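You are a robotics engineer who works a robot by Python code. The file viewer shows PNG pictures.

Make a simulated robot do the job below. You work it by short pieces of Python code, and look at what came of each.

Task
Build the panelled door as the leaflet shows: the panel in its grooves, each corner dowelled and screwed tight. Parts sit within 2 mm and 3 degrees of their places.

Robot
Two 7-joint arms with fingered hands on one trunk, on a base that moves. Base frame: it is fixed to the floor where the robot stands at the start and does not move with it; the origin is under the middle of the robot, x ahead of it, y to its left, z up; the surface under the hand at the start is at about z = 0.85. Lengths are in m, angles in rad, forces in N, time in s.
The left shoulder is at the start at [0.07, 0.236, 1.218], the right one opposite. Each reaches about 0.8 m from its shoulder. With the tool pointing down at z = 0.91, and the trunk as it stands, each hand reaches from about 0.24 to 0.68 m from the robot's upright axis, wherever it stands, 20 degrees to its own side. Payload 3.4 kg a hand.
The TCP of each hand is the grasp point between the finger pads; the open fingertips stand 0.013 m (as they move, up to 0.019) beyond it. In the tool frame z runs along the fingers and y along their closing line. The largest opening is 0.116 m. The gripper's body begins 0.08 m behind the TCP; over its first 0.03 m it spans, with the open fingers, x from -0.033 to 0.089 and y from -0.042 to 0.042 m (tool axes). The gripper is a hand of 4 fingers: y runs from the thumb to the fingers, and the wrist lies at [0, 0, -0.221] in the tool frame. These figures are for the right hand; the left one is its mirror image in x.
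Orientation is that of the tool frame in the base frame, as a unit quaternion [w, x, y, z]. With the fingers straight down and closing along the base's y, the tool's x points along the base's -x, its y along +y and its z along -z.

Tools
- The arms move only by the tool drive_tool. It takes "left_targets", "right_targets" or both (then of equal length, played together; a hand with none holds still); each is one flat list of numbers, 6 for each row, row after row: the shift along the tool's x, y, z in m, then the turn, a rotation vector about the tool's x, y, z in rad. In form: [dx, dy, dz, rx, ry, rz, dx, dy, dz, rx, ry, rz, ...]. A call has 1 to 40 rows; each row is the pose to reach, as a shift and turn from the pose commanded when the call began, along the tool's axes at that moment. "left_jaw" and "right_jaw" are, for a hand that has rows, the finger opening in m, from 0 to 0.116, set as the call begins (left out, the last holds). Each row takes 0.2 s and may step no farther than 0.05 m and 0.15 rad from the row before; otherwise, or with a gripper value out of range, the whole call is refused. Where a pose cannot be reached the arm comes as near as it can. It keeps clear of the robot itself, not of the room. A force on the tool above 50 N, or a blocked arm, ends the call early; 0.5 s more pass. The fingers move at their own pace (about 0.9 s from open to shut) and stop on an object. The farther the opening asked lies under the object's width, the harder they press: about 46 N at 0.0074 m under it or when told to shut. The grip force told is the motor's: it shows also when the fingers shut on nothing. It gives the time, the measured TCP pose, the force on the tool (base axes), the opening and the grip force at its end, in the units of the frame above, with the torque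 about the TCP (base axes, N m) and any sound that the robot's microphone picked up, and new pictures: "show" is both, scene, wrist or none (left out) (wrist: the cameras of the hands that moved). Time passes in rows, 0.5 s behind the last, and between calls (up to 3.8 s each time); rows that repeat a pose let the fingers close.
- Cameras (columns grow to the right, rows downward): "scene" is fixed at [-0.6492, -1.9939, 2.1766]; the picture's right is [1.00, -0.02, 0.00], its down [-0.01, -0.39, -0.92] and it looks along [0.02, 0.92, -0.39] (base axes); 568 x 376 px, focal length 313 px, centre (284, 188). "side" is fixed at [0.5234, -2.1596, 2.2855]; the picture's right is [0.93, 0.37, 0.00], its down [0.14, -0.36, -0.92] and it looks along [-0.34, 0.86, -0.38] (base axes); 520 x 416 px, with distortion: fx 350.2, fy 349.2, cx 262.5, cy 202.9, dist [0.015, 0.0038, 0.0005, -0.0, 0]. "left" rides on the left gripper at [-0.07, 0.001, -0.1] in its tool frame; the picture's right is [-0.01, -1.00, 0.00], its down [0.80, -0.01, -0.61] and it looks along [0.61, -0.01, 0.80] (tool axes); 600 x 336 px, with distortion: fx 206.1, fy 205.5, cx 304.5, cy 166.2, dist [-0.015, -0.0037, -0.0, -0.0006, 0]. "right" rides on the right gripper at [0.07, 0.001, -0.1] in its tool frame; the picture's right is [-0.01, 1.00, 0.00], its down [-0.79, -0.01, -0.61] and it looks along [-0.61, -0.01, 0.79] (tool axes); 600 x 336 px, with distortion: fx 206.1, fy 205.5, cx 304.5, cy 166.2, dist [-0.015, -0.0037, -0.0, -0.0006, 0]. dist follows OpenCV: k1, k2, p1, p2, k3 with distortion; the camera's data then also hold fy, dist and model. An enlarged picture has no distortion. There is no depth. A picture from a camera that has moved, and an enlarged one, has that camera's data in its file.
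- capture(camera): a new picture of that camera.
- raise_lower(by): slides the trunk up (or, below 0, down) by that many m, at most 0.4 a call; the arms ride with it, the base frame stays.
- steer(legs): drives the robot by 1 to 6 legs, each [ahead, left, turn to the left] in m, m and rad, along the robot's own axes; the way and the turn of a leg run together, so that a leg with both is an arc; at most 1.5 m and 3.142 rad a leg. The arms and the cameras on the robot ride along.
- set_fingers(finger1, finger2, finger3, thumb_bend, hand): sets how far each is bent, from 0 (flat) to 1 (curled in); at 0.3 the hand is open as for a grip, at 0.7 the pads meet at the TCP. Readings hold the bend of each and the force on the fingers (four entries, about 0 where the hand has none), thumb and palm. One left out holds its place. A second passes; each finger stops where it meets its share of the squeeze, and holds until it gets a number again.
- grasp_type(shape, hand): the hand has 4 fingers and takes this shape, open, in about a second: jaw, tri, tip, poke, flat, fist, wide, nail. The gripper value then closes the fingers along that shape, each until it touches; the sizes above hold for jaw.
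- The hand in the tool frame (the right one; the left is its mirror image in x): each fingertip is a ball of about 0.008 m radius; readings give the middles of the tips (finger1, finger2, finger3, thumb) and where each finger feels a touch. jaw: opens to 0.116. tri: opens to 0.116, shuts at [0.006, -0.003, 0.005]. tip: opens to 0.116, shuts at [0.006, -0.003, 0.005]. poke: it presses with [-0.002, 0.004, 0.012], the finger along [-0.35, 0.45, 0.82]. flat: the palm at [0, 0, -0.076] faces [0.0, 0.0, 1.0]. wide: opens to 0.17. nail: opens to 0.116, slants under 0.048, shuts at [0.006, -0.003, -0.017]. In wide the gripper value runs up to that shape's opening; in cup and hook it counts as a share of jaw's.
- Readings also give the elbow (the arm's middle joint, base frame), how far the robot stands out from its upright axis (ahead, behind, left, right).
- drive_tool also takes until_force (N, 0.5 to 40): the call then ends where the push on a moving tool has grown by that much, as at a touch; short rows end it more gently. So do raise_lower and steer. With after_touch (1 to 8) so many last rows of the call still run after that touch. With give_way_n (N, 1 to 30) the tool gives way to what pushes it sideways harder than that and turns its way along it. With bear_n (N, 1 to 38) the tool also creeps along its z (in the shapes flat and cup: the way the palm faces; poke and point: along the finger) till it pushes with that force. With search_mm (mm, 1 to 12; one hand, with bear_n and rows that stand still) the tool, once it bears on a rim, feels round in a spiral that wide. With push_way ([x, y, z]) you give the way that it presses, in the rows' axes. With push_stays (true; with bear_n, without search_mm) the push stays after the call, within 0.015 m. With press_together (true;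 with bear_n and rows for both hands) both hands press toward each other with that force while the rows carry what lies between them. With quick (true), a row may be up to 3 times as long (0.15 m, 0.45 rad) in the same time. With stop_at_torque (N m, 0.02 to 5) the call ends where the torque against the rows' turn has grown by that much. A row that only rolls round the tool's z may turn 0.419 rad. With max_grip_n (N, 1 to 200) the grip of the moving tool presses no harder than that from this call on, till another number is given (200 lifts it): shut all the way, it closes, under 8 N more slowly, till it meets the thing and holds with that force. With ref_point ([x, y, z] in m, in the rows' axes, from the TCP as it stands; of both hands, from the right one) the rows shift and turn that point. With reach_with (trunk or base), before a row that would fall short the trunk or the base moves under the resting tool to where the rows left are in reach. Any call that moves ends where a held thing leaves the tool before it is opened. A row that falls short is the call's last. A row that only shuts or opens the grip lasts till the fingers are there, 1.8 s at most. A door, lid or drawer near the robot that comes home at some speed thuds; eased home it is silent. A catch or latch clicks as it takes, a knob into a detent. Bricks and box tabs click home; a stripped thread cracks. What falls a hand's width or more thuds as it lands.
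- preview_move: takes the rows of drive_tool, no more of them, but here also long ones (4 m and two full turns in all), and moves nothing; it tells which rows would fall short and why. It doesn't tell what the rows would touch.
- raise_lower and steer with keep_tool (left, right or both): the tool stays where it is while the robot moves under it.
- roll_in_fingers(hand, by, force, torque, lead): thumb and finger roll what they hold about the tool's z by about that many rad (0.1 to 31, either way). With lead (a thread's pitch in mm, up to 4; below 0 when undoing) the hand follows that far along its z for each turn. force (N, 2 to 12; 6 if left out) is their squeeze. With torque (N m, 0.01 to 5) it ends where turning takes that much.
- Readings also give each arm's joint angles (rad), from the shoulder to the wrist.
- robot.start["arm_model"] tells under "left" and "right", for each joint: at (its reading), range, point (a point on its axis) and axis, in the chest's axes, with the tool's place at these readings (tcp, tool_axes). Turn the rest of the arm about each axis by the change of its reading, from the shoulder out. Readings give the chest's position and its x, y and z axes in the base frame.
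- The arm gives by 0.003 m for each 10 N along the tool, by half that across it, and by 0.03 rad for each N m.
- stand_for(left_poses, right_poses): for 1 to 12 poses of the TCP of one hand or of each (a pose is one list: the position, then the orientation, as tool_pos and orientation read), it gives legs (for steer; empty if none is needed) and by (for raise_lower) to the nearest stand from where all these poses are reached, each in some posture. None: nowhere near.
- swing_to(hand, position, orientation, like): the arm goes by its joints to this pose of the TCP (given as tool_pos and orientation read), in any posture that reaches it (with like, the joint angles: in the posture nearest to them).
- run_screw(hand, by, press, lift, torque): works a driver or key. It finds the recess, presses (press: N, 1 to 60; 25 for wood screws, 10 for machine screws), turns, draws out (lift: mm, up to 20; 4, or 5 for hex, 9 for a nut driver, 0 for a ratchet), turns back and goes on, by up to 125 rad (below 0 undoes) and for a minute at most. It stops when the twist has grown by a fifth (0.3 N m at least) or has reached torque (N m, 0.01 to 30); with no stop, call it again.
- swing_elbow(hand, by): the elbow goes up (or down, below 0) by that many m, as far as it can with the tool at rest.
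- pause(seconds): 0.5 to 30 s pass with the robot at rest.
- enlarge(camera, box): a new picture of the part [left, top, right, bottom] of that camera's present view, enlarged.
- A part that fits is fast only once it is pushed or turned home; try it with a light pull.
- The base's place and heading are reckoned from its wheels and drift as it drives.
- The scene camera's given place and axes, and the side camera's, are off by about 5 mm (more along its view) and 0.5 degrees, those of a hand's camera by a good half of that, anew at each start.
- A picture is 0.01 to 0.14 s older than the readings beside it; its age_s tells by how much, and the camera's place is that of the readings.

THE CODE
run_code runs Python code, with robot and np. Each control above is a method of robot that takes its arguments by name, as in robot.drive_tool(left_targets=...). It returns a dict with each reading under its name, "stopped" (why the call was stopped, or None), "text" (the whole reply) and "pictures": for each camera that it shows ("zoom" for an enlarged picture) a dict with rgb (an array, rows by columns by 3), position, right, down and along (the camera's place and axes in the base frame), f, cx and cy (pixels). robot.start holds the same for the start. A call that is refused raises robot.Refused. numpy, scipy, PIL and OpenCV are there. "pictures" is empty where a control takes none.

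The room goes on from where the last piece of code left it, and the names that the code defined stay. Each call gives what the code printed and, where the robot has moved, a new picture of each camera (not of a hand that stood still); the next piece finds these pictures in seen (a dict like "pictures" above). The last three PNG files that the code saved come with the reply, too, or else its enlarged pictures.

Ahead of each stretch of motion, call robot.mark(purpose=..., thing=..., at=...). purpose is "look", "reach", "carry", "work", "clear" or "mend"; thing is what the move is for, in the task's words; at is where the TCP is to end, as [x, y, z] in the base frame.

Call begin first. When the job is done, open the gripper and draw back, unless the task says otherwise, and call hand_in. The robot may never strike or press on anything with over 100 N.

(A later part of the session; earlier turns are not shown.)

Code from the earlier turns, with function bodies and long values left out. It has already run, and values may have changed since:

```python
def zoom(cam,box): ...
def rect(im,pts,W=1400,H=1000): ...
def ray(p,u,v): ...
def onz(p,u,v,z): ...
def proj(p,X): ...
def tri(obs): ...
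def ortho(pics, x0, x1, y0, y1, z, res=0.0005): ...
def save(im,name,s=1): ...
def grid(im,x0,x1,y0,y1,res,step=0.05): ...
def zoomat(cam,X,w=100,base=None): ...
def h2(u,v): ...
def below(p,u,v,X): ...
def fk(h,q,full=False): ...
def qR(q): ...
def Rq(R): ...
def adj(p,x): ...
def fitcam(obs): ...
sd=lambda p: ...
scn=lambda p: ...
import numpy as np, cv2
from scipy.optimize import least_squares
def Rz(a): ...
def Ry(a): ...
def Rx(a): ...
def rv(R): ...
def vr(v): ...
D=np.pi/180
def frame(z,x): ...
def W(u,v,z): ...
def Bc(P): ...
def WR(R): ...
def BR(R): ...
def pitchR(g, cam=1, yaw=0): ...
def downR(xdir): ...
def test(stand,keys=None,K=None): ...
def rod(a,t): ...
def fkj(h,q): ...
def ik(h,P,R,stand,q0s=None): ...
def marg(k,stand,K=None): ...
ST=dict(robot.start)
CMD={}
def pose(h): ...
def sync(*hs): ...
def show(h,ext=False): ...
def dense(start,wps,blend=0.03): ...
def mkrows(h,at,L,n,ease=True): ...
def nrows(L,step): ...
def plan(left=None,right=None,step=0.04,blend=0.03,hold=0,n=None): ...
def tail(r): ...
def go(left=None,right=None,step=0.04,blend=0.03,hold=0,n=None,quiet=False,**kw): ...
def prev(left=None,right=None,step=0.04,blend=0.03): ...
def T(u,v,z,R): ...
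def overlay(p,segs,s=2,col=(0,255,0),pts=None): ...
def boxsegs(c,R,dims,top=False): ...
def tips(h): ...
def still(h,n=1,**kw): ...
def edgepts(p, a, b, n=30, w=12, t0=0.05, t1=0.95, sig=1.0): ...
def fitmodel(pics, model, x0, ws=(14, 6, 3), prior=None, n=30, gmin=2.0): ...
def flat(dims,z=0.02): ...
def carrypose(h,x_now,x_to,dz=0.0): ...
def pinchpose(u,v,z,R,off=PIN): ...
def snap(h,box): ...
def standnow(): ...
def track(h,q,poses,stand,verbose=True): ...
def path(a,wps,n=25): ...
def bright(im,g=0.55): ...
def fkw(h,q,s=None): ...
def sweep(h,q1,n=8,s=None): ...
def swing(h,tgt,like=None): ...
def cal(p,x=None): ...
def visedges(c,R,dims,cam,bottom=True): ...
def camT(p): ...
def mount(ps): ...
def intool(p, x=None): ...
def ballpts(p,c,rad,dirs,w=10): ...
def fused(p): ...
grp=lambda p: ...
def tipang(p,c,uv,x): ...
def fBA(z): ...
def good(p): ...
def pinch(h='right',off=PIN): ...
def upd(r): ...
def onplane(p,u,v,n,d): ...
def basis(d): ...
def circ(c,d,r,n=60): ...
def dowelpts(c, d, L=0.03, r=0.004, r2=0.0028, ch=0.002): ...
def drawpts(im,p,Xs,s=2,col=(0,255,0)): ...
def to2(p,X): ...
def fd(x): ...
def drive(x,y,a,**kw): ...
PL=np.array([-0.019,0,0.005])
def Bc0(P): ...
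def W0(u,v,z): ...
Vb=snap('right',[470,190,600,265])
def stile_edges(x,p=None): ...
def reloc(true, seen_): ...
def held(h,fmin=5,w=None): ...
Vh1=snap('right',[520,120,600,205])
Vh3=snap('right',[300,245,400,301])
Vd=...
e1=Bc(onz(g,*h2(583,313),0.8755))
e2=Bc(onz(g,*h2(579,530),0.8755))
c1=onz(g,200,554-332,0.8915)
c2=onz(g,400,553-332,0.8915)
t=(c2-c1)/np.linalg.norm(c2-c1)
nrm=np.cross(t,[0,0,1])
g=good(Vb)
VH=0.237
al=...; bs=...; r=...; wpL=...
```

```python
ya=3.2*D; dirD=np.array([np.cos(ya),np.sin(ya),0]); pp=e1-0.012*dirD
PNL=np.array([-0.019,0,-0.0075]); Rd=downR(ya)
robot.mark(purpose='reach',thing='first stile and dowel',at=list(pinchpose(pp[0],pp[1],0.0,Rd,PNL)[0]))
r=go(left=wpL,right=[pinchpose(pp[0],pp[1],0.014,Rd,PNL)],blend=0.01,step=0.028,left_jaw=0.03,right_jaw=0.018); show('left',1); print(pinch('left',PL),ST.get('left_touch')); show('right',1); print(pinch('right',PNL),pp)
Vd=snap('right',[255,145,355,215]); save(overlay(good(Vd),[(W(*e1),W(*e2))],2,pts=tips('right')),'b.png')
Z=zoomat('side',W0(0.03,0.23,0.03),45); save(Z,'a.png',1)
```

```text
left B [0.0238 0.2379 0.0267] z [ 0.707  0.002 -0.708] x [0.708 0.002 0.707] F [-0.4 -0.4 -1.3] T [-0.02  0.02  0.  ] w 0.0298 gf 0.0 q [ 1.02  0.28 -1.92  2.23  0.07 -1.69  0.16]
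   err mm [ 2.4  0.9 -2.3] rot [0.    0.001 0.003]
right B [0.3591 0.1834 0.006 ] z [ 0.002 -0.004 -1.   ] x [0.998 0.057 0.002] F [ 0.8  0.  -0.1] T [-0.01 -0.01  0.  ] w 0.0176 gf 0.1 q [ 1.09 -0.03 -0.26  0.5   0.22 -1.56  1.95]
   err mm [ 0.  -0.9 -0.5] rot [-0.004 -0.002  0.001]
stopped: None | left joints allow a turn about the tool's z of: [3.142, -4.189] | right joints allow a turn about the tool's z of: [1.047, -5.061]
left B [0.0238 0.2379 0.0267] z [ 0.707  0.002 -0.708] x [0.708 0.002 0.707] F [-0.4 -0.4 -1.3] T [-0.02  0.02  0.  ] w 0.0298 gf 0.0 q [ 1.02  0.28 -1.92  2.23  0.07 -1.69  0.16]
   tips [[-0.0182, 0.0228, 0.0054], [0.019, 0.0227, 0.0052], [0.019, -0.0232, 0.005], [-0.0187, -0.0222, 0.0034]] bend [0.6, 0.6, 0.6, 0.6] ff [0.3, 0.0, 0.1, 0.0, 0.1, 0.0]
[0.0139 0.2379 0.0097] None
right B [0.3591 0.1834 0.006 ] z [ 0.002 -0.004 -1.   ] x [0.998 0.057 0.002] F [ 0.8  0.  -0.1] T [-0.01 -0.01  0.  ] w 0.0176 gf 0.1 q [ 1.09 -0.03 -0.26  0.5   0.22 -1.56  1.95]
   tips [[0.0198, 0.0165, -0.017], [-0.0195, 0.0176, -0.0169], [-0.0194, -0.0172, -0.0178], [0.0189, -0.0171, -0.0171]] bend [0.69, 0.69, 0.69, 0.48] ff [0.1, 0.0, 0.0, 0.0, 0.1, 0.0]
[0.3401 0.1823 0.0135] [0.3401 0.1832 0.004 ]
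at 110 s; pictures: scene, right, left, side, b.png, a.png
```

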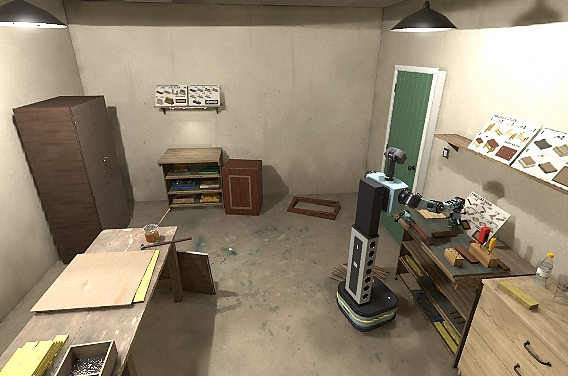

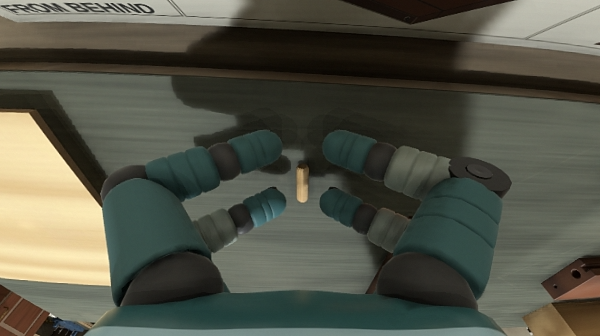

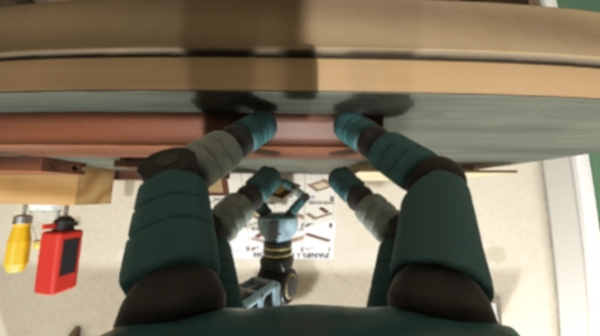

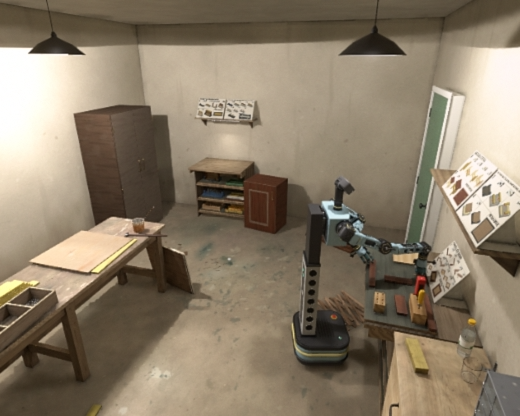

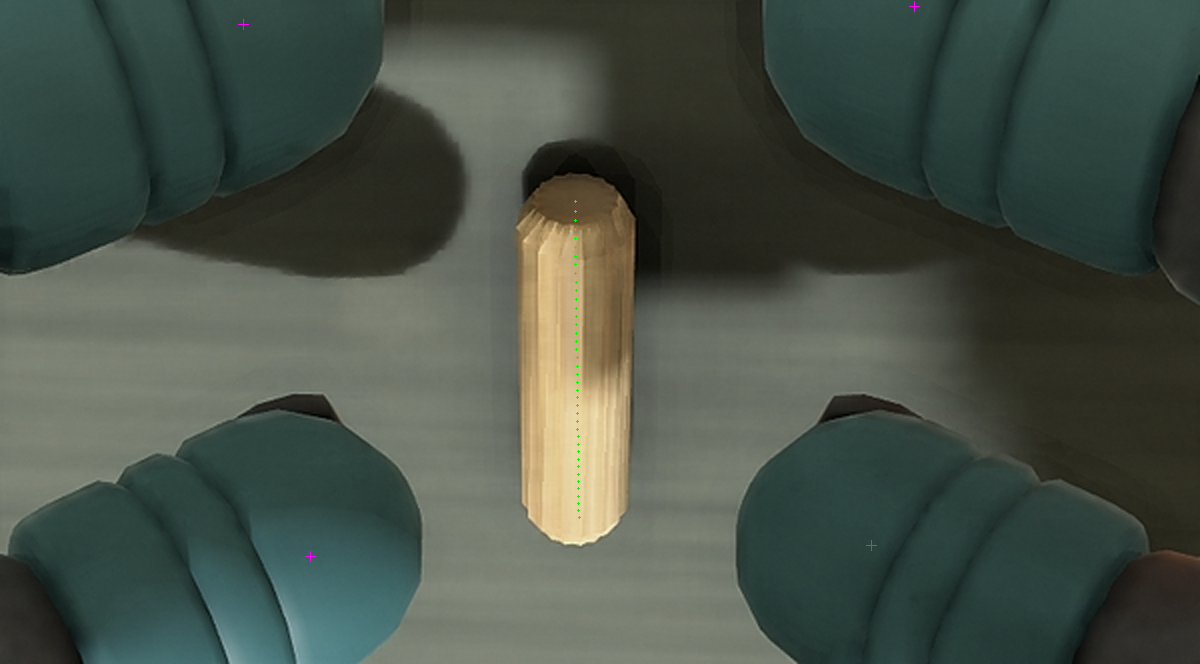

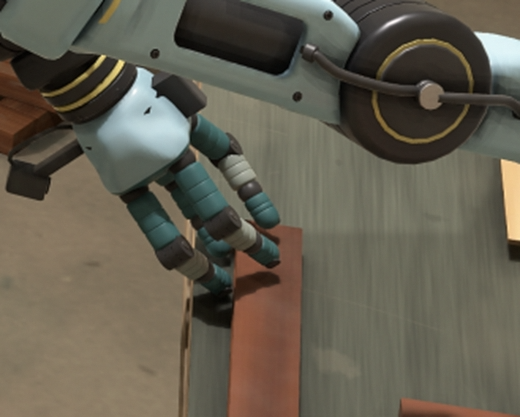

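```python
r=go(right=[pinchpose(pp[0],pp[1]+0.0003,-0.003,Rd,PNL)],step=0.004,until_force=3); print('nail z',pinch('right',PNL),ST['right_finger forces'],ST.get('right_touch'))
r=still('right',3,right_jaw=0.0,max_grip_n=5,bear_n=3); print(pinch('right',PNL),ST.get('right_touch')); sync('right')
Vd0=snap('right',[255,165,355,221])
robot.mark(purpose='carry',thing='first dowel',at=list(W(0.085,VH,0.0)))
P_,R_=CMD['right']
r=go(right=[(P_+[0,0,0.008],R_)],n=2); show('right',1); print(ST.get('right_touch'))
Vd1=snap('right',[255,165,355,221]); save(np.hstack([Vd0['rgb'],Vd1['rgb']]),'a.png')
```

```text
right B [ 0.358   0.184  -0.0087] z [ 0.002 -0.004 -1.   ] x [0.998 0.059 0.002] F [0.1 1.7 2.2] T [ 0.01 -0.02 -0.01] w 0.0176 gf 0.0 q [ 1.13 -0.04 -0.26  0.36  0.21 -1.47  1.94]
   err mm [-1.1 -0.6  1.8] rot [-0.004 -0.002  0.003]
stopped: None | right joints allow a turn about the tool's z of: [1.047, -4.887]
nail z [ 0.339   0.1829 -0.0012] [0.1, 0.1, 0.4, 0.0, 1.6, 0.1] [None, None, [-0.0205, -0.015, -0.0086], [0.0184, -0.0152, -0.0085]]
right B [ 0.3579  0.1853 -0.0108] z [-0.    -0.006 -1.   ] x [ 0.998  0.057 -0.   ] F [ 1.  -0.1  2.4] T [0.01 0.07 0.01] w 0.0 gf 5.1 q [ 1.13 -0.04 -0.26  0.35  0.21 -1.47  1.94]
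   tips [[0.0191, 0.0061, -0.0191], [-0.0187, 0.0096, -0.0185], [-0.0195, -0.0086, -0.0181], [0.0188, -0.0057, -0.0178]] bend [0.76, 0.75, 0.75, 0.54] ff [0.0, 4.1, 4.2, 0.1, 0.0, 0.0]
stopped: None | right joints allow a turn about the tool's z of: [1.047, -4.887]
[ 0.3389  0.1843 -0.0033] [None, [-0.0183, 0.0033, -0.0151], [-0.0194, -0.0035, -0.015], None]
right B [ 0.3587  0.1849 -0.0025] z [-0.    -0.006 -1.   ] x [ 0.998  0.057 -0.   ] F [-0.4 -0.4 -0.5] T [-0.04  0.02  0.  ] w 0.0 gf 4.6 q [ 1.1  -0.04 -0.26  0.43  0.21 -1.52  1.95]
   err mm [ 0.8 -0.4  0.3] rot [0. 0. 0.]
stopped: None | right joints allow a turn about the tool's z of: [1.047, -5.061]
right B [ 0.3587  0.1849 -0.0025] z [-0.    -0.006 -1.   ] x [ 0.998  0.057 -0.   ] F [-0.4 -0.4 -0.5] T [-0.04  0.02  0.  ] w 0.0 gf 4.6 q [ 1.1  -0.04 -0.26  0.43  0.21 -1.52  1.95]
   tips [[0.0191, 0.0061, -0.0191], [-0.0185, 0.0066, -0.0178], [-0.0178, -0.0067, -0.018], [0.0188, -0.0057, -0.0178]] bend [0.76, 0.76, 0.76, 0.55] ff [0.1, 2.7, 2.7, 0.0, 0.0, 0.1]
[None, [-0.0181, 0.003, -0.0105], [-0.0189, -0.0036, -0.0111], None]
at 116 s; pictures: scene, right, side, a.png
```

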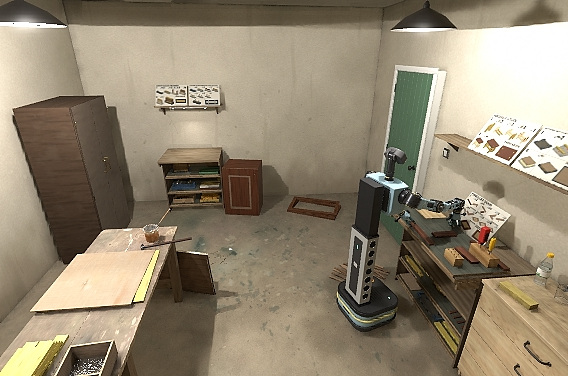

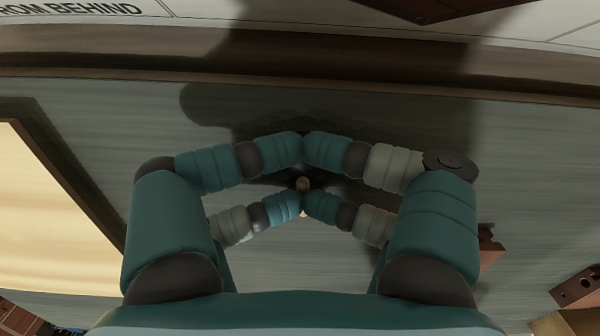

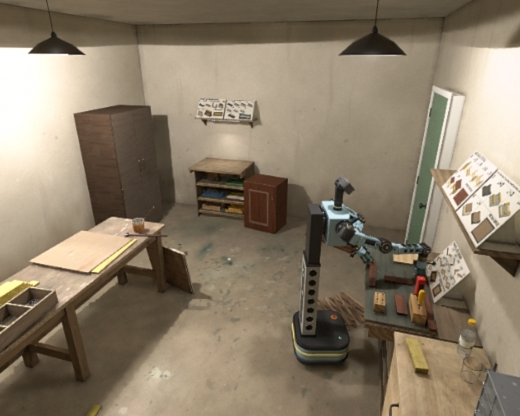

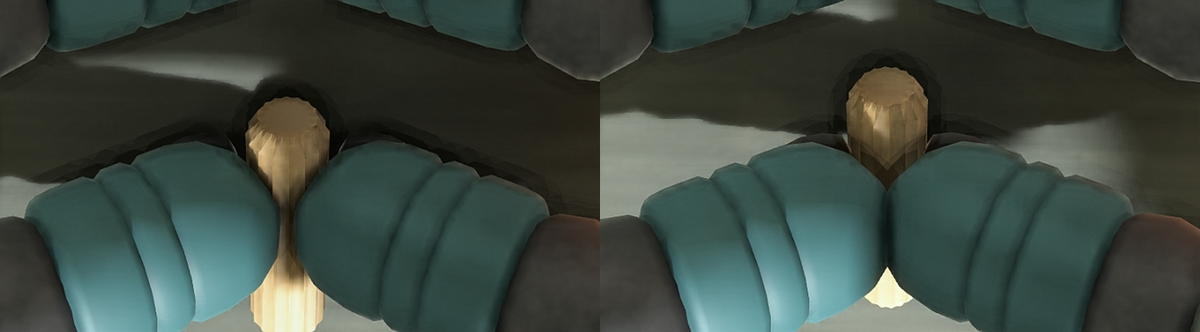

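```python
P_,R_=CMD['right']
r=go(right=[(P_+[0,0,-0.009],R_)],n=3); print(ST['right_finger forces'],ST.get('right_touch'))
r=still('right',2,right_jaw=0.0,max_grip_n=17,bear_n=3); print(pinch('right',PNL),ST.get('right_touch')); sync('right')
Vd0=snap('right',[255,165,355,221])
P_,R_=CMD['right']
r=go(right=[(P_+[0,0,0.008],R_)],n=2,hold=3); show('right',1); print(ST.get('right_touch'))
Vd1=snap('right',[255,165,355,221]); save(np.hstack([Vd0['rgb'],Vd1['rgb']]),'a.png')
```

```text
right B [ 0.3584  0.185  -0.0062] z [-0.    -0.004 -1.   ] x [ 0.998  0.059 -0.   ] F [ 2.1 -0.2 11.2] T [-0.01  0.25 -0.06] w 0.0 gf 5.3 q [ 1.15 -0.05 -0.26  0.32  0.21 -1.46  1.93]
   err mm [ 0.5 -0.3  5.6] rot [ 0.002 -0.     0.002]
stopped: None | right joints allow a turn about the tool's z of: [1.047, -4.887]
[0.0, 9.0, 9.2, 0.1, 0.1, 0.0] [None, [-0.0212, 0.0016, -0.0127], [-0.0202, -0.0037, -0.0133], None]
right B [ 0.3584  0.1851 -0.0065] z [-0.002 -0.004 -1.   ] x [ 0.998  0.059 -0.002] F [ 0.4 -0.1  4.9] T [-0.01  0.11  0.01] w 0.0 gf 4.8 q [ 1.13 -0.04 -0.26  0.37  0.21 -1.48  1.94]
   tips [[0.0191, 0.0061, -0.0191], [-0.0193, 0.0074, -0.0199], [-0.0194, -0.0063, -0.0186], [0.0188, -0.0057, -0.0178]] bend [0.76, 0.76, 0.76, 0.55] ff [0.0, 4.8, 5.1, 0.0, 0.1, 0.1]
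stopped: None | right joints allow a turn about the tool's z of: [1.047, -4.887]
[0.3394 0.184  0.001 ] [None, [-0.0212, 0.002, -0.0135], [-0.0193, -0.0016, -0.0132], None]
right B [ 0.358   0.1836 -0.0001] z [-0.    -0.004 -1.   ] x [ 0.998  0.057 -0.   ] F [ 0.2  0.1 -0.5] T [ 0.01 -0.01 -0.03] w 0.0 gf 14.3 q [ 1.09 -0.03 -0.26  0.46  0.21 -1.53  1.95]
   err mm [-0.4 -1.5 -1.6] rot [-0.    -0.002 -0.002]
stopped: None | right joints allow a turn about the tool's z of: [1.047, -5.061]
right B [ 0.358   0.1836 -0.0001] z [-0.    -0.004 -1.   ] x [ 0.998  0.057 -0.   ] F [ 0.2  0.1 -0.5] T [ 0.01 -0.01 -0.03] w 0.0 gf 14.3 q [ 1.09 -0.03 -0.26  0.46  0.21 -1.53  1.95]
   tips [[0.0189, 0.0058, -0.0182], [-0.0195, 0.0052, -0.0195], [-0.0189, -0.004, -0.0185], [0.0191, -0.0053, -0.0179]] bend [0.77, 0.77, 0.77, 0.56] ff [0.0, 0.1, 0.0, 0.0, 0.1, 0.0]
None
at 120 s; pictures: scene, side, a.png
```

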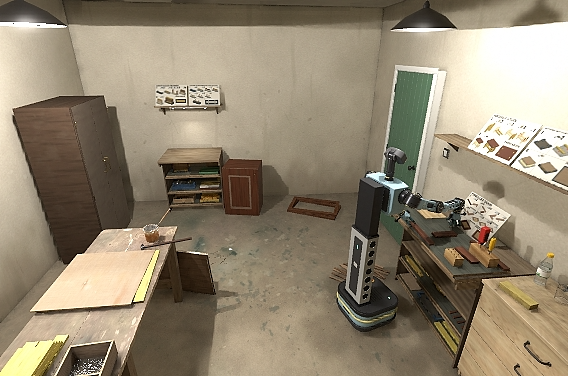

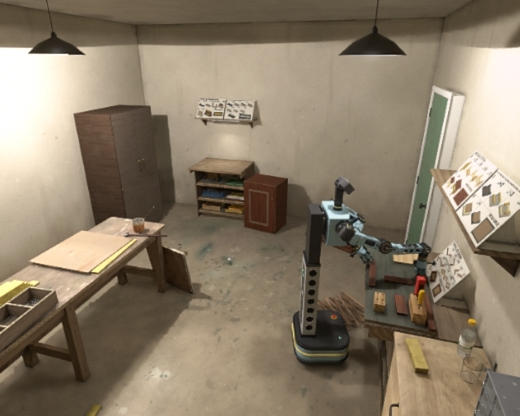

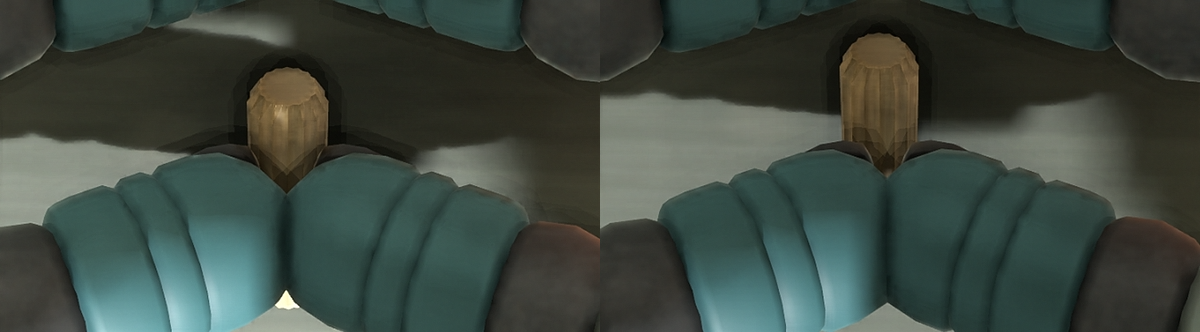

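```python
r=still('right',3,right_jaw=0.018)
Vd=snap('right',[255,145,355,215]); save(overlay(good(Vd),[(W(*e1),W(*e2))],1),'a.png'); print(pinch('right',PNL))
```

```text
right B [ 0.358   0.1836 -0.0001] z [-0.    -0.004 -1.   ] x [ 0.998  0.057 -0.   ] F [1.3 0.3 0.5] T [-0.01 -0.01  0.  ] w 0.0182 gf 0.1 q [ 1.09 -0.03 -0.26  0.46  0.21 -1.53  1.95]
   tips [[0.0189, 0.0172, -0.0171], [-0.019, 0.0169, -0.0185], [-0.0196, -0.0175, -0.018], [0.0182, -0.0169, -0.0182]] bend [0.7, 0.7, 0.7, 0.48] ff [0.1, 0.1, 0.0, 0.0, 0.0, 0.0]
stopped: None | right joints allow a turn about the tool's z of: [1.047, -5.061]
[0.3391 0.1825 0.0074]
at 121 s; pictures: scene, right, side, a.png
```

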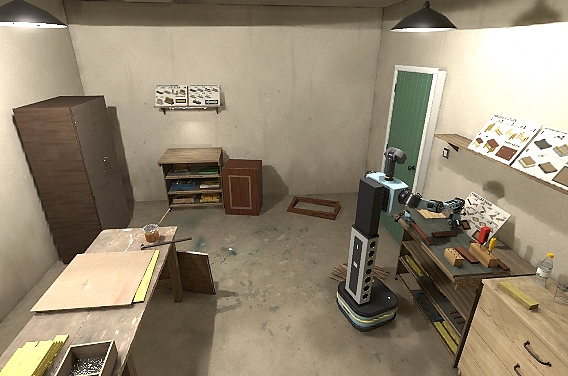

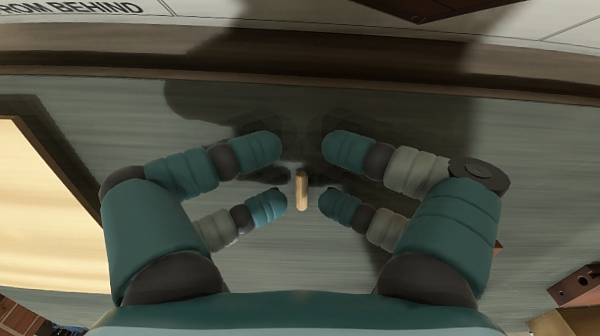

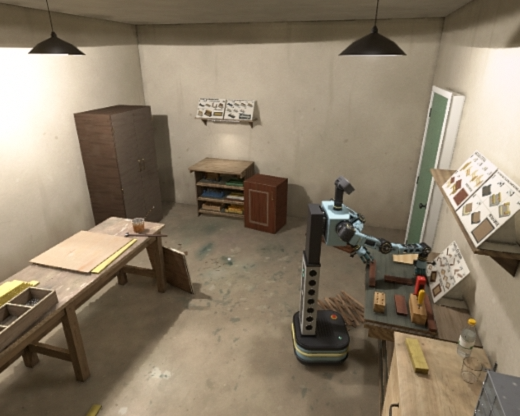

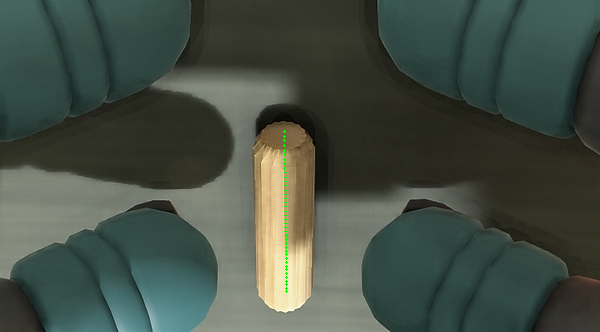

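```python
robot.mark(purpose='mend',thing='first dowel',at=list(pinchpose(pp[0],pp[1],0.0,Rd,PNL)[0]))
r=go(right=[pinchpose(pp[0]+0.0005,pp[1]+0.0005,-0.0045,Rd,PNL)],step=0.004); print('nail z',pinch('right',PNL),ST['right_finger forces'],ST.get('right_touch'))
r=still('right',3,right_jaw=0.0,max_grip_n=17,bear_n=4); print(pinch('right',PNL),ST.get('right_touch')); sync('right')
Vd0=snap('right',[255,165,355,221])
P_,R_=CMD['right']
r=go(right=[(P_+[0,0,0.009],R_)],n=3,hold=1); show('right',1); print(ST.get('right_touch'))
Vd1=snap('right',[255,165,355,221]); save(np.hstack([Vd0['rgb'],Vd1['rgb']]),'a.png')
```

```text
right B [ 0.3598  0.1854 -0.0111] z [ 0.004 -0.004 -1.   ] x [0.998 0.061 0.004] F [-0.2 -0.2  9.1] T [ 0.04 -0.01  0.  ] w 0.0183 gf 0.0 q [ 1.16 -0.05 -0.26  0.29  0.21 -1.44  1.93]
   err mm [0.2 0.6 0.9] rot [-0.004 -0.004  0.005]
stopped: None | right joints allow a turn about the tool's z of: [1.047, -4.887]
nail z [ 0.3408  0.1843 -0.0037] [1.6, 2.5, 1.3, 0.1, 3.5, 0.0] [[0.0169, 0.0143, -0.0089], [-0.0201, 0.0144, -0.0087], [-0.0194, -0.0139, -0.0085], [0.0167, -0.014, -0.0093]]
right B [ 0.3597  0.1851 -0.0116] z [-0.    -0.002 -1.   ] x [ 0.998  0.061 -0.   ] F [-0.6  1.4  4.2] T [-0.03  0.02 -0.02] w 0.0 gf 4.8 q [ 1.15 -0.05 -0.26  0.31  0.21 -1.45  1.93]
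   tips [[0.0198, 0.0063, -0.0182], [-0.0194, 0.0091, -0.0182], [-0.0188, -0.0078, -0.018], [0.0185, -0.0058, -0.0182]] bend [0.76, 0.75, 0.75, 0.55] ff [0.0, 4.4, 4.7, 0.0, 0.0, 0.0]
stopped: None | right joints allow a turn about the tool's z of: [1.047, -4.887]
[ 0.3407  0.184  -0.0041] [None, [-0.0189, 0.0041, -0.0149], [-0.019, -0.0031, -0.0145], None]
right B [ 0.3595  0.1816 -0.003 ] z [-0.    -0.002 -1.   ] x [ 0.998  0.059 -0.   ] F [ 0.5  0.9 -0.4] T [-0.01  0.   -0.01] w 0.0 gf 11.9 q [ 1.1  -0.04 -0.26  0.43  0.21 -1.52  1.94]
   err mm [-0.2 -3.5 -0.4] rot [-0.    -0.    -0.002]
stopped: None | right joints allow a turn about the tool's z of: [1.047, -5.061]
right B [ 0.3595  0.1816 -0.003 ] z [-0.    -0.002 -1.   ] x [ 0.998  0.059 -0.   ] F [ 0.5  0.9 -0.4] T [-0.01  0.   -0.01] w 0.0 gf 11.9 q [ 1.1  -0.04 -0.26  0.43  0.21 -1.52  1.94]
   tips [[0.0194, 0.0058, -0.0192], [-0.0197, 0.0074, -0.018], [-0.0189, -0.0063, -0.0182], [0.0189, -0.0049, -0.0189]] bend [0.76, 0.76, 0.76, 0.55] ff [0.0, 7.0, 7.0, 0.0, 0.0, 0.0]
[None, [-0.0181, 0.0029, -0.0101], [-0.0182, -0.0044, -0.0089], None]
at 126 s; pictures: scene, right, side, a.png
```

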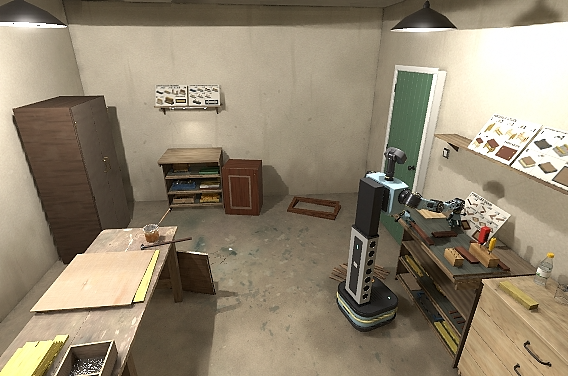

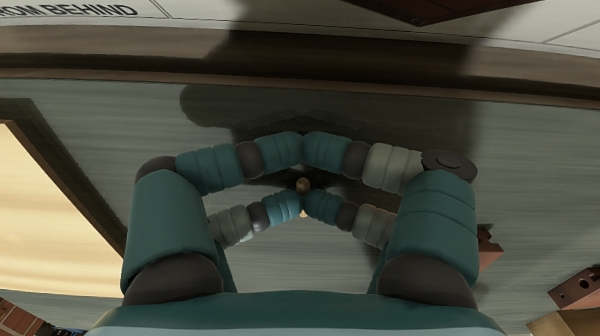

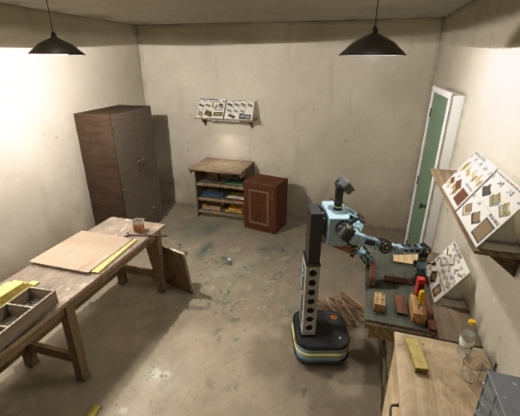

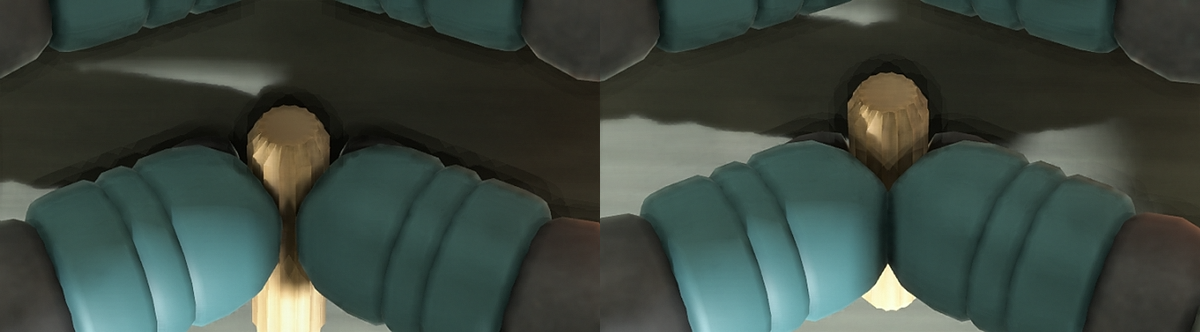

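```python
def fitdowel(p,top,edges,bottom,edges2=None,anchor=(-0.0182,-0.0005,-0.0098)):
    pt=intool(p)
    def fd(x):
        c=x[:3]; d=np.array([-1,x[3],x[4]]); d/=np.linalg.norm(d); C=dowelpts(c,d); uv=[proj(pt,k) for k in C]
        al=np.vstack(uv[2:]); j=al[:,1].argmax(); tipc=proj(pt,c+0.03*d)
        res=list(proj(pt,c)-top)+[uv[1][:,0].min()-edges[0],uv[1][:,0].max()-edges[1],al[j,1]-bottom[1],(tipc[0]-bottom[0])/1.5]
        a=c+d*(anchor[0]-c[0])/d[0]; res+=[(a[2]-anchor[2])/0.0006,x[4]/0.1]
        return np.array(res)
    rr=least_squares(fd,[-0.007,0,-0.0098,0,0],x_scale=[1e-3]*3+[.03]*2); x=rr.x; d=np.array([-1,x[3],x[4]]); d/=np.linalg.norm(d)
    print('end',x[:3],'tip',x[:3]+0.03*d,'deg',np.degrees(x[3:]).round(1),rr.fun.round(1)); return x[:3],d
dc,dd=fitdowel(Vd1,(288,93),(248,329),(289,311))
TIPD=dc+0.03*dd
robot.mark(purpose='carry',thing='first dowel',at=list(W(0.085,VH,0.0)))
r=go(right=[pinchpose(0.12,VH-0.003,0.0095,downR(0.3*D),TIPD),pinchpose(0.071,VH,0.009,downR(0.3*D),TIPD)],step=0.035); show('right',1); print(ST.get('right_touch'),pinch('right',TIPD))
Vd1=snap('right',[255,170,355,226]); Vd2=snap('right',[225,150,395,250]); save(bright(Vd1,0.7),'a.png',2); save(bright(Vd2,0.7),'b.png',2)
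```

```text
end [-0.0082  0.0003 -0.0099] tip [-0.0382  0.0001 -0.01  ] deg [-0.4 -0.1] [ 0.3 -0.   0.3 -0.6 -0.   0.  -0.3 -0. ]
right B [ 0.1067  0.2367 -0.0023] z [ 0.002  0.004 -1.   ] x [1.    0.003 0.002] F [0.4 0.5 0.2] T [-0.01  0.01  0.  ] w 0.0 gf 16.7 q [ 0.36  0.11 -0.66  1.82  0.33 -2.01  2.62]
   err mm [-2.5 -0.6 -1.3] rot [ 0.004 -0.002 -0.003]
stopped: None | right joints allow a turn about the tool's z of: [0.349, -6.109]
right B [ 0.1067  0.2367 -0.0023] z [ 0.002  0.004 -1.   ] x [1.    0.003 0.002] F [0.4 0.5 0.2] T [-0.01  0.01  0.  ] w 0.0 gf 16.7 q [ 0.36  0.11 -0.66  1.82  0.33 -2.01  2.62]
   tips [[0.0194, 0.0058, -0.0192], [-0.0195, 0.005, -0.0192], [-0.0192, -0.0055, -0.0191], [0.0187, -0.0052, -0.0196]] bend [0.77, 0.77, 0.77, 0.56] ff [0.0, 0.0, 0.0, 0.1, 0.1, 0.0]
None [0.0685 0.2365 0.0076]
at 129 s; pictures: scene, right, side, a.png, b.png
```

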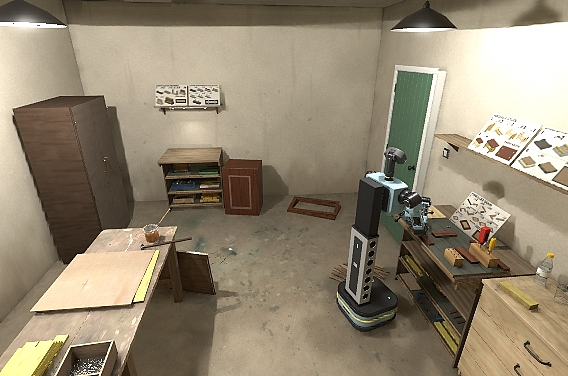

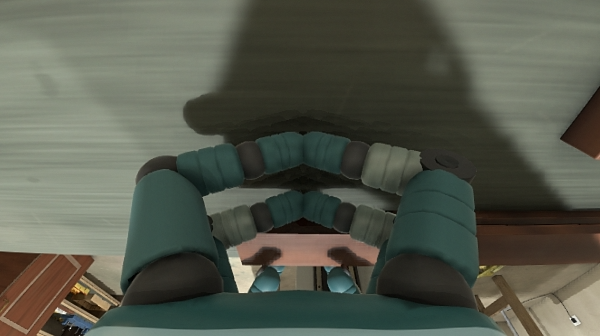

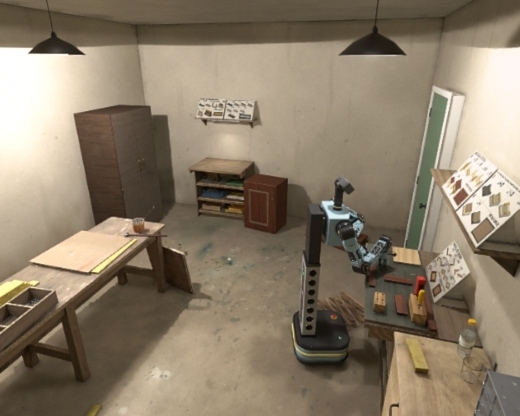

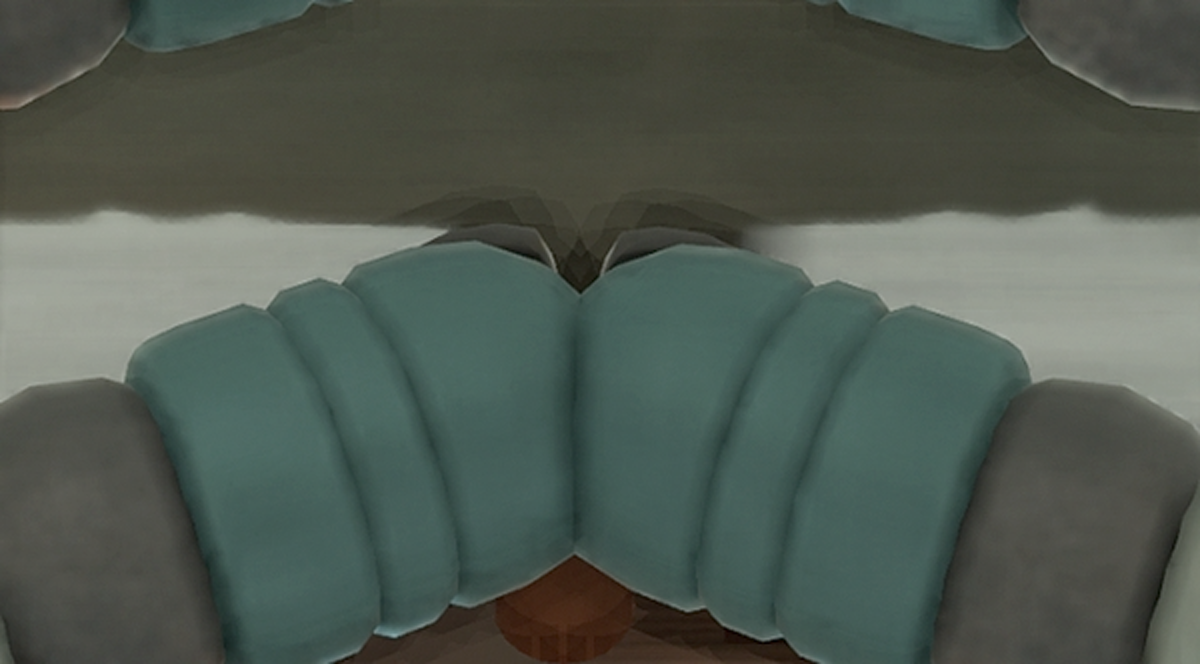

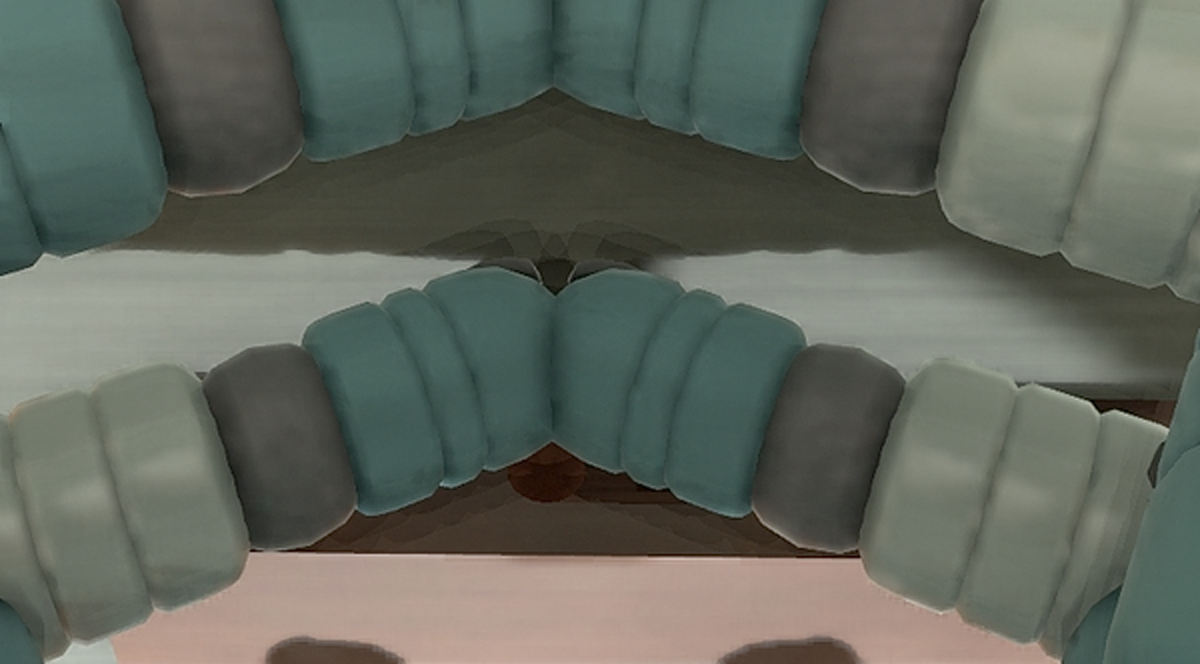

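```python
Z=zoomat('side',W0(0.22,0.2,0),70); Z2=zoomat('scene',W0(0.24,0.2,0),60); save(Z,'a.png',1); save(Z2,'b.png',1)
g=good(Vd2); c1=onz(g,*h2(300,552),0.8915); c2=onz(g,*h2(850,558),0.8915); t=(c2-c1)/np.linalg.norm(c2-c1); nrm=np.cross(t,[0,0,1]); print(Bc(c1),Bc(c2))
print('hole',[Bc(onplane(g,*h2(*q),nrm,c1@nrm)) for q in[(508,474),(585,476),(546,502)]],'end',Bc(onz(g,*h2(113,645),0.8915)))
```

```text
[0.0657 0.2614 0.02  ] [0.0649 0.2084 0.02  ]
hole [array([0.0654, 0.2417, 0.0106]), array([0.0653, 0.2338, 0.0107]), array([0.0653, 0.2378, 0.0139])] end [0.0495 0.2827 0.02  ]
at 129 s; pictures: a.png, b.png
```

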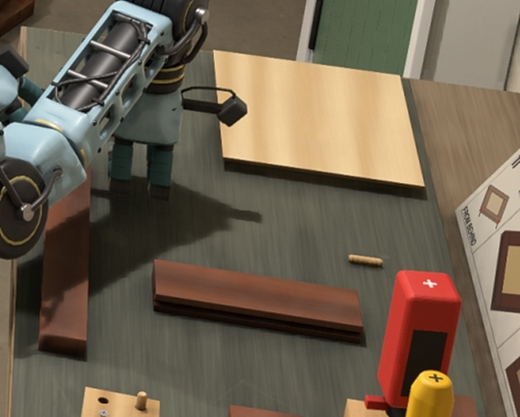

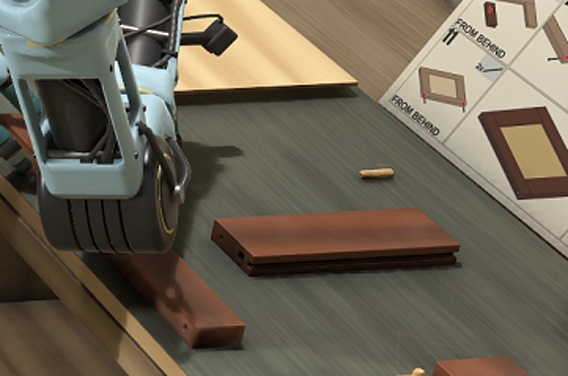

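```python
r=prev(right=[pinchpose(0.05,VH,0.01,downR(0),TIPD)])
ea=[Bc0(onz(sd(Z),*q,0.8755)) for q in[(349,258),(383,262)]]; print(ea)
c_=(ea[0]+ea[1])/2+[0.002,-0.001,0]
robot.mark(purpose='mend',thing='first dowel',at=list(W(c_[0]+0.022,c_[1],-0.008)))
r=go(right=[pinchpose(0.14,0.232,0.022,downR(0),PNL),pinchpose(c_[0]+0.003,c_[1],0.016,downR(2*D),PNL)],right_jaw=0.018,max_grip_n=5,step=0.04); show('right',1)
Vd=snap('right',[255,145,355,215]); save(Vd,'a.png',2)
```

```text
every row is in reach | right fingertips at the last pose, as now bent (base frame): [[0.522, 0.243, 0.89], [0.484, 0.241, 0.89], [0.483, 0.251, 0.89], [0.521, 0.254, 0.89]]
[array([0.3042, 0.1762, 0.004 ]), array([0.3348, 0.1783, 0.004 ])]
right B [0.3437 0.1769 0.0069] z [-0.008  0.004 -1.   ] x [ 1.     0.027 -0.008] F [0.5 0.7 0.4] T [-0.05  0.04  0.01] w 0.0175 gf 0.1 q [ 0.98  0.1  -0.48  0.75  0.45 -1.66  2.08]
   err mm [ 0.2 -0.  -1.6] rot [ 0.004  0.008 -0.008]
stopped: None | right joints allow a turn about the tool's z of: [1.047, -5.236]
right B [0.3437 0.1769 0.0069] z [-0.008  0.004 -1.   ] x [ 1.     0.027 -0.008] F [0.5 0.7 0.4] T [-0.05  0.04  0.01] w 0.0175 gf 0.1 q [ 0.98  0.1  -0.48  0.75  0.45 -1.66  2.08]
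   tips [[0.0192, 0.0172, -0.0173], [-0.0186, 0.0171, -0.0172], [-0.0186, -0.0176, -0.0171], [0.0197, -0.0167, -0.0172]] bend [0.7, 0.69, 0.7, 0.48] ff [0.1, 0.1, 0.1, 0.1, 0.0, 0.0]
at 131 s; pictures: scene, right, side, a.png
```

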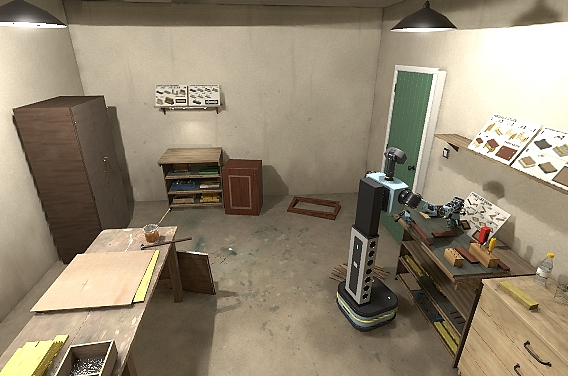

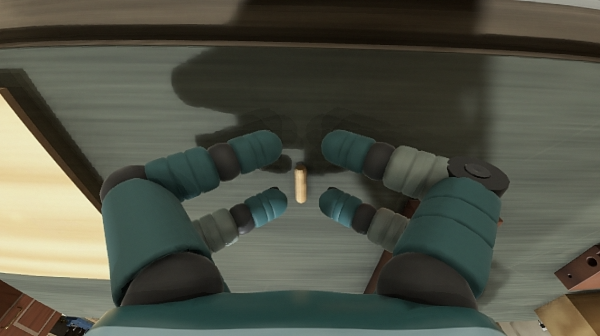

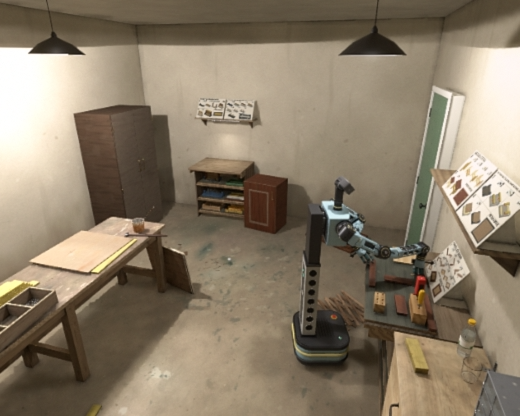

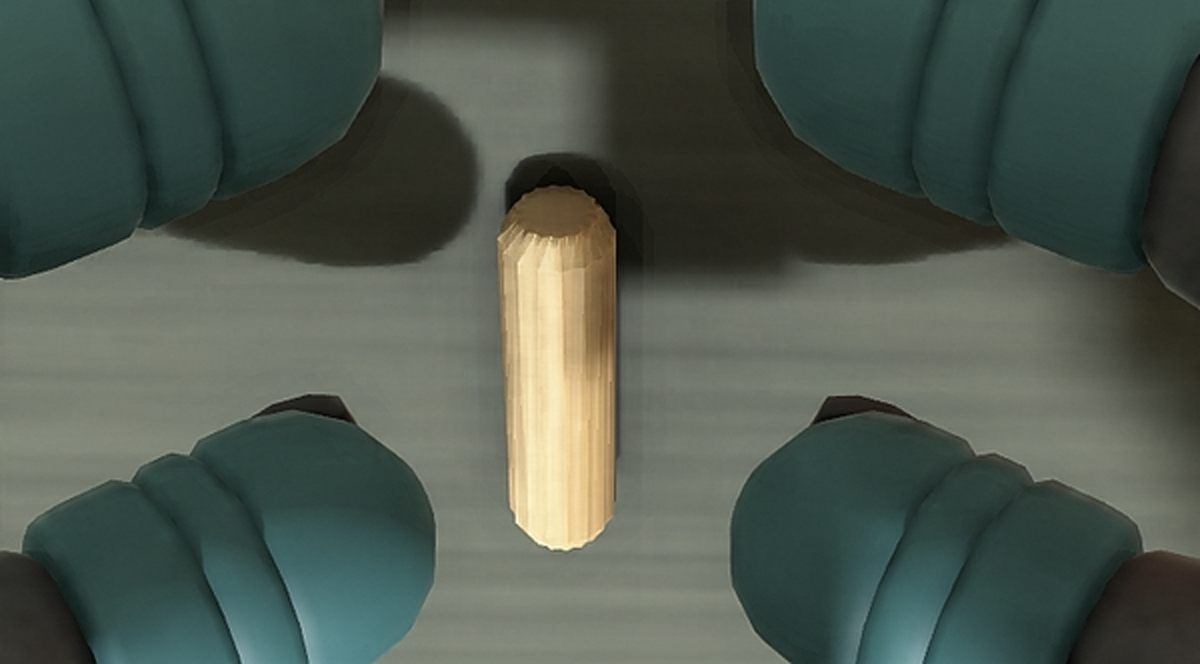

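```python
g=good(Vd); e1=Bc(onz(g,*h2(557,211),0.8745)); e2=Bc(onz(g,*h2(562,524),0.8745)); ya=np.arctan2(*(e1-e2)[1::-1]); print(e1,e2,np.linalg.norm(e1-e2),np.degrees(ya))
pp=e1-0.012*np.array([np.cos(ya),np.sin(ya),0]); Rd=downR(ya)
r=go(right=[pinchpose(pp[0],pp[1],-0.0035,Rd,PNL)],step=0.005); print('nail z',pinch('right',PNL),ST['right_finger forces'])
r=still('right',2,right_jaw=0.0,max_grip_n=5,bear_n=3); print(pinch('right',PNL),ST.get('right_touch')); sync('right')
robot.mark(purpose='carry',thing='first dowel',at=list(W(0.105,0.2378,0.0)))
P_,R_=CMD['right']
r=go(right=[(P_+[0,0,0.011],R_)],n=2); show('right',1); print(ST.get('right_touch'))
def pinched(h='right'): f=ST[h+'_finger forces']; return f[1]>1 and f[2]>1
if pinched():
    TIPD=np.array([-0.0375,0,-0.0099])
    r=go(right=[pinchpose(0.12,0.235,0.0105,downR(0.8*D),TIPD),pinchpose(0.073,0.2378,0.0105,downR(0.8*D),TIPD)],step=0.035); show('right',1); print(ST.get('right_touch'),pinch('right',TIPD))
Vd1=snap('right',[255,175,355,231]); Vd2=snap('right',[215,170,405,280]); save(bright(Vd1,0.7),'a.png',2); save(bright(Vd2,0.7),'b.png',2)
```

```text
[0.335  0.1781 0.003 ] [0.3043 0.1774 0.003 ] 0.030701760018756286 1.197147588698478
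right B [ 0.342   0.1765 -0.0102] z [ 0.002  0.002 -1.   ] x [1.    0.019 0.002] F [ 0.4 -1.   3.9] T [-0.01 -0.01 -0.02] w 0.0178 gf 0.1 q [ 0.96  0.09 -0.48  0.73  0.43 -1.61  2.09]
   err mm [ 0.  -1.8  0.8] rot [ 0.002 -0.002 -0.002]
stopped: None | right joints allow a turn about the tool's z of: [1.047, -5.236]
nail z [ 0.323   0.1761 -0.0027] [1.2, 0.8, 0.7, 0.0, 1.2, 0.0]
right B [ 0.3418  0.1766 -0.0102] z [ 0.002  0.002 -1.   ] x [1.    0.019 0.002] F [ 0.2  0.6 -0.3] T [ 0.04 -0.01  0.01] w 0.0 gf 4.7 q [ 0.96  0.09 -0.48  0.73  0.44 -1.61  2.09]
   tips [[0.0184, 0.0072, -0.017], [-0.0182, 0.0096, -0.0165], [-0.0198, -0.0101, -0.0176], [0.0198, -0.0073, -0.0171]] bend [0.75, 0.74, 0.74, 0.54] ff [0.0, 1.3, 1.5, 0.0, 0.0, 0.0]
stopped: None | right joints allow a turn about the tool's z of: [1.047, -5.236]
[ 0.3228  0.1762 -0.0027] [None, [-0.0193, 0.003, -0.0129], [-0.0192, -0.0044, -0.0132], None]
right B [0.3427 0.1776 0.0005] z [ 0.002  0.002 -1.   ] x [1.    0.019 0.002] F [-0.4  0.1  0.1] T [ 0.    0.   -0.01] w 0.0 gf 5.4 q [ 0.96  0.1  -0.47  0.77  0.44 -1.65  2.1 ]
   err mm [ 0.9  1.  -0.3] rot [0. 0. 0.]
stopped: None | right joints allow a turn about the tool's z of: [1.047, -5.236]
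right B [0.3427 0.1776 0.0005] z [ 0.002  0.002 -1.   ] x [1.    0.019 0.002] F [-0.4  0.1  0.1] T [ 0.    0.   -0.01] w 0.0 gf 5.4 q [ 0.96  0.1  -0.47  0.77  0.44 -1.65  2.1 ]
   tips [[0.0194, 0.0058, -0.0187], [-0.0199, 0.007, -0.0196], [-0.0189, -0.0069, -0.0193], [0.0185, -0.0063, -0.0182]] bend [0.76, 0.76, 0.76, 0.54] ff [0.0, 2.3, 2.4, 0.0, 0.0, 0.0]
[None, [-0.0154, 0.0031, -0.0114], [-0.0161, -0.0028, -0.0108], None]
right B [0.11   0.24   0.0014] z [ 0.     0.002 -1.   ] x [1.    0.007 0.   ] F [ 0.3 -0.3 -0.4] T [0.   0.02 0.01] w 0.0 gf 5.0 q [ 0.39  0.12 -0.68  1.8   0.37 -2.01  2.63]
   err mm [-0.5  1.7  0.8] rot [ 0.002 -0.    -0.007]
stopped: None | right joints allow a turn about the tool's z of: [0.349, -6.109]
right B [0.11   0.24   0.0014] z [ 0.     0.002 -1.   ] x [1.    0.007 0.   ] F [ 0.3 -0.3 -0.4] T [0.   0.02 0.01] w 0.0 gf 5.0 q [ 0.39  0.12 -0.68  1.8   0.37 -2.01  2.63]
   tips [[0.0184, 0.0058, -0.0183], [-0.0189, 0.0058, -0.0195], [-0.0189, -0.0056, -0.0181], [0.0185, -0.0063, -0.0182]] bend [0.76, 0.76, 0.76, 0.54] ff [0.0, 0.0, 0.1, 0.0, 0.1, 0.0]
None [0.0725 0.2397 0.0113]
at 137 s; pictures: scene, right, side, a.png, b.png
```

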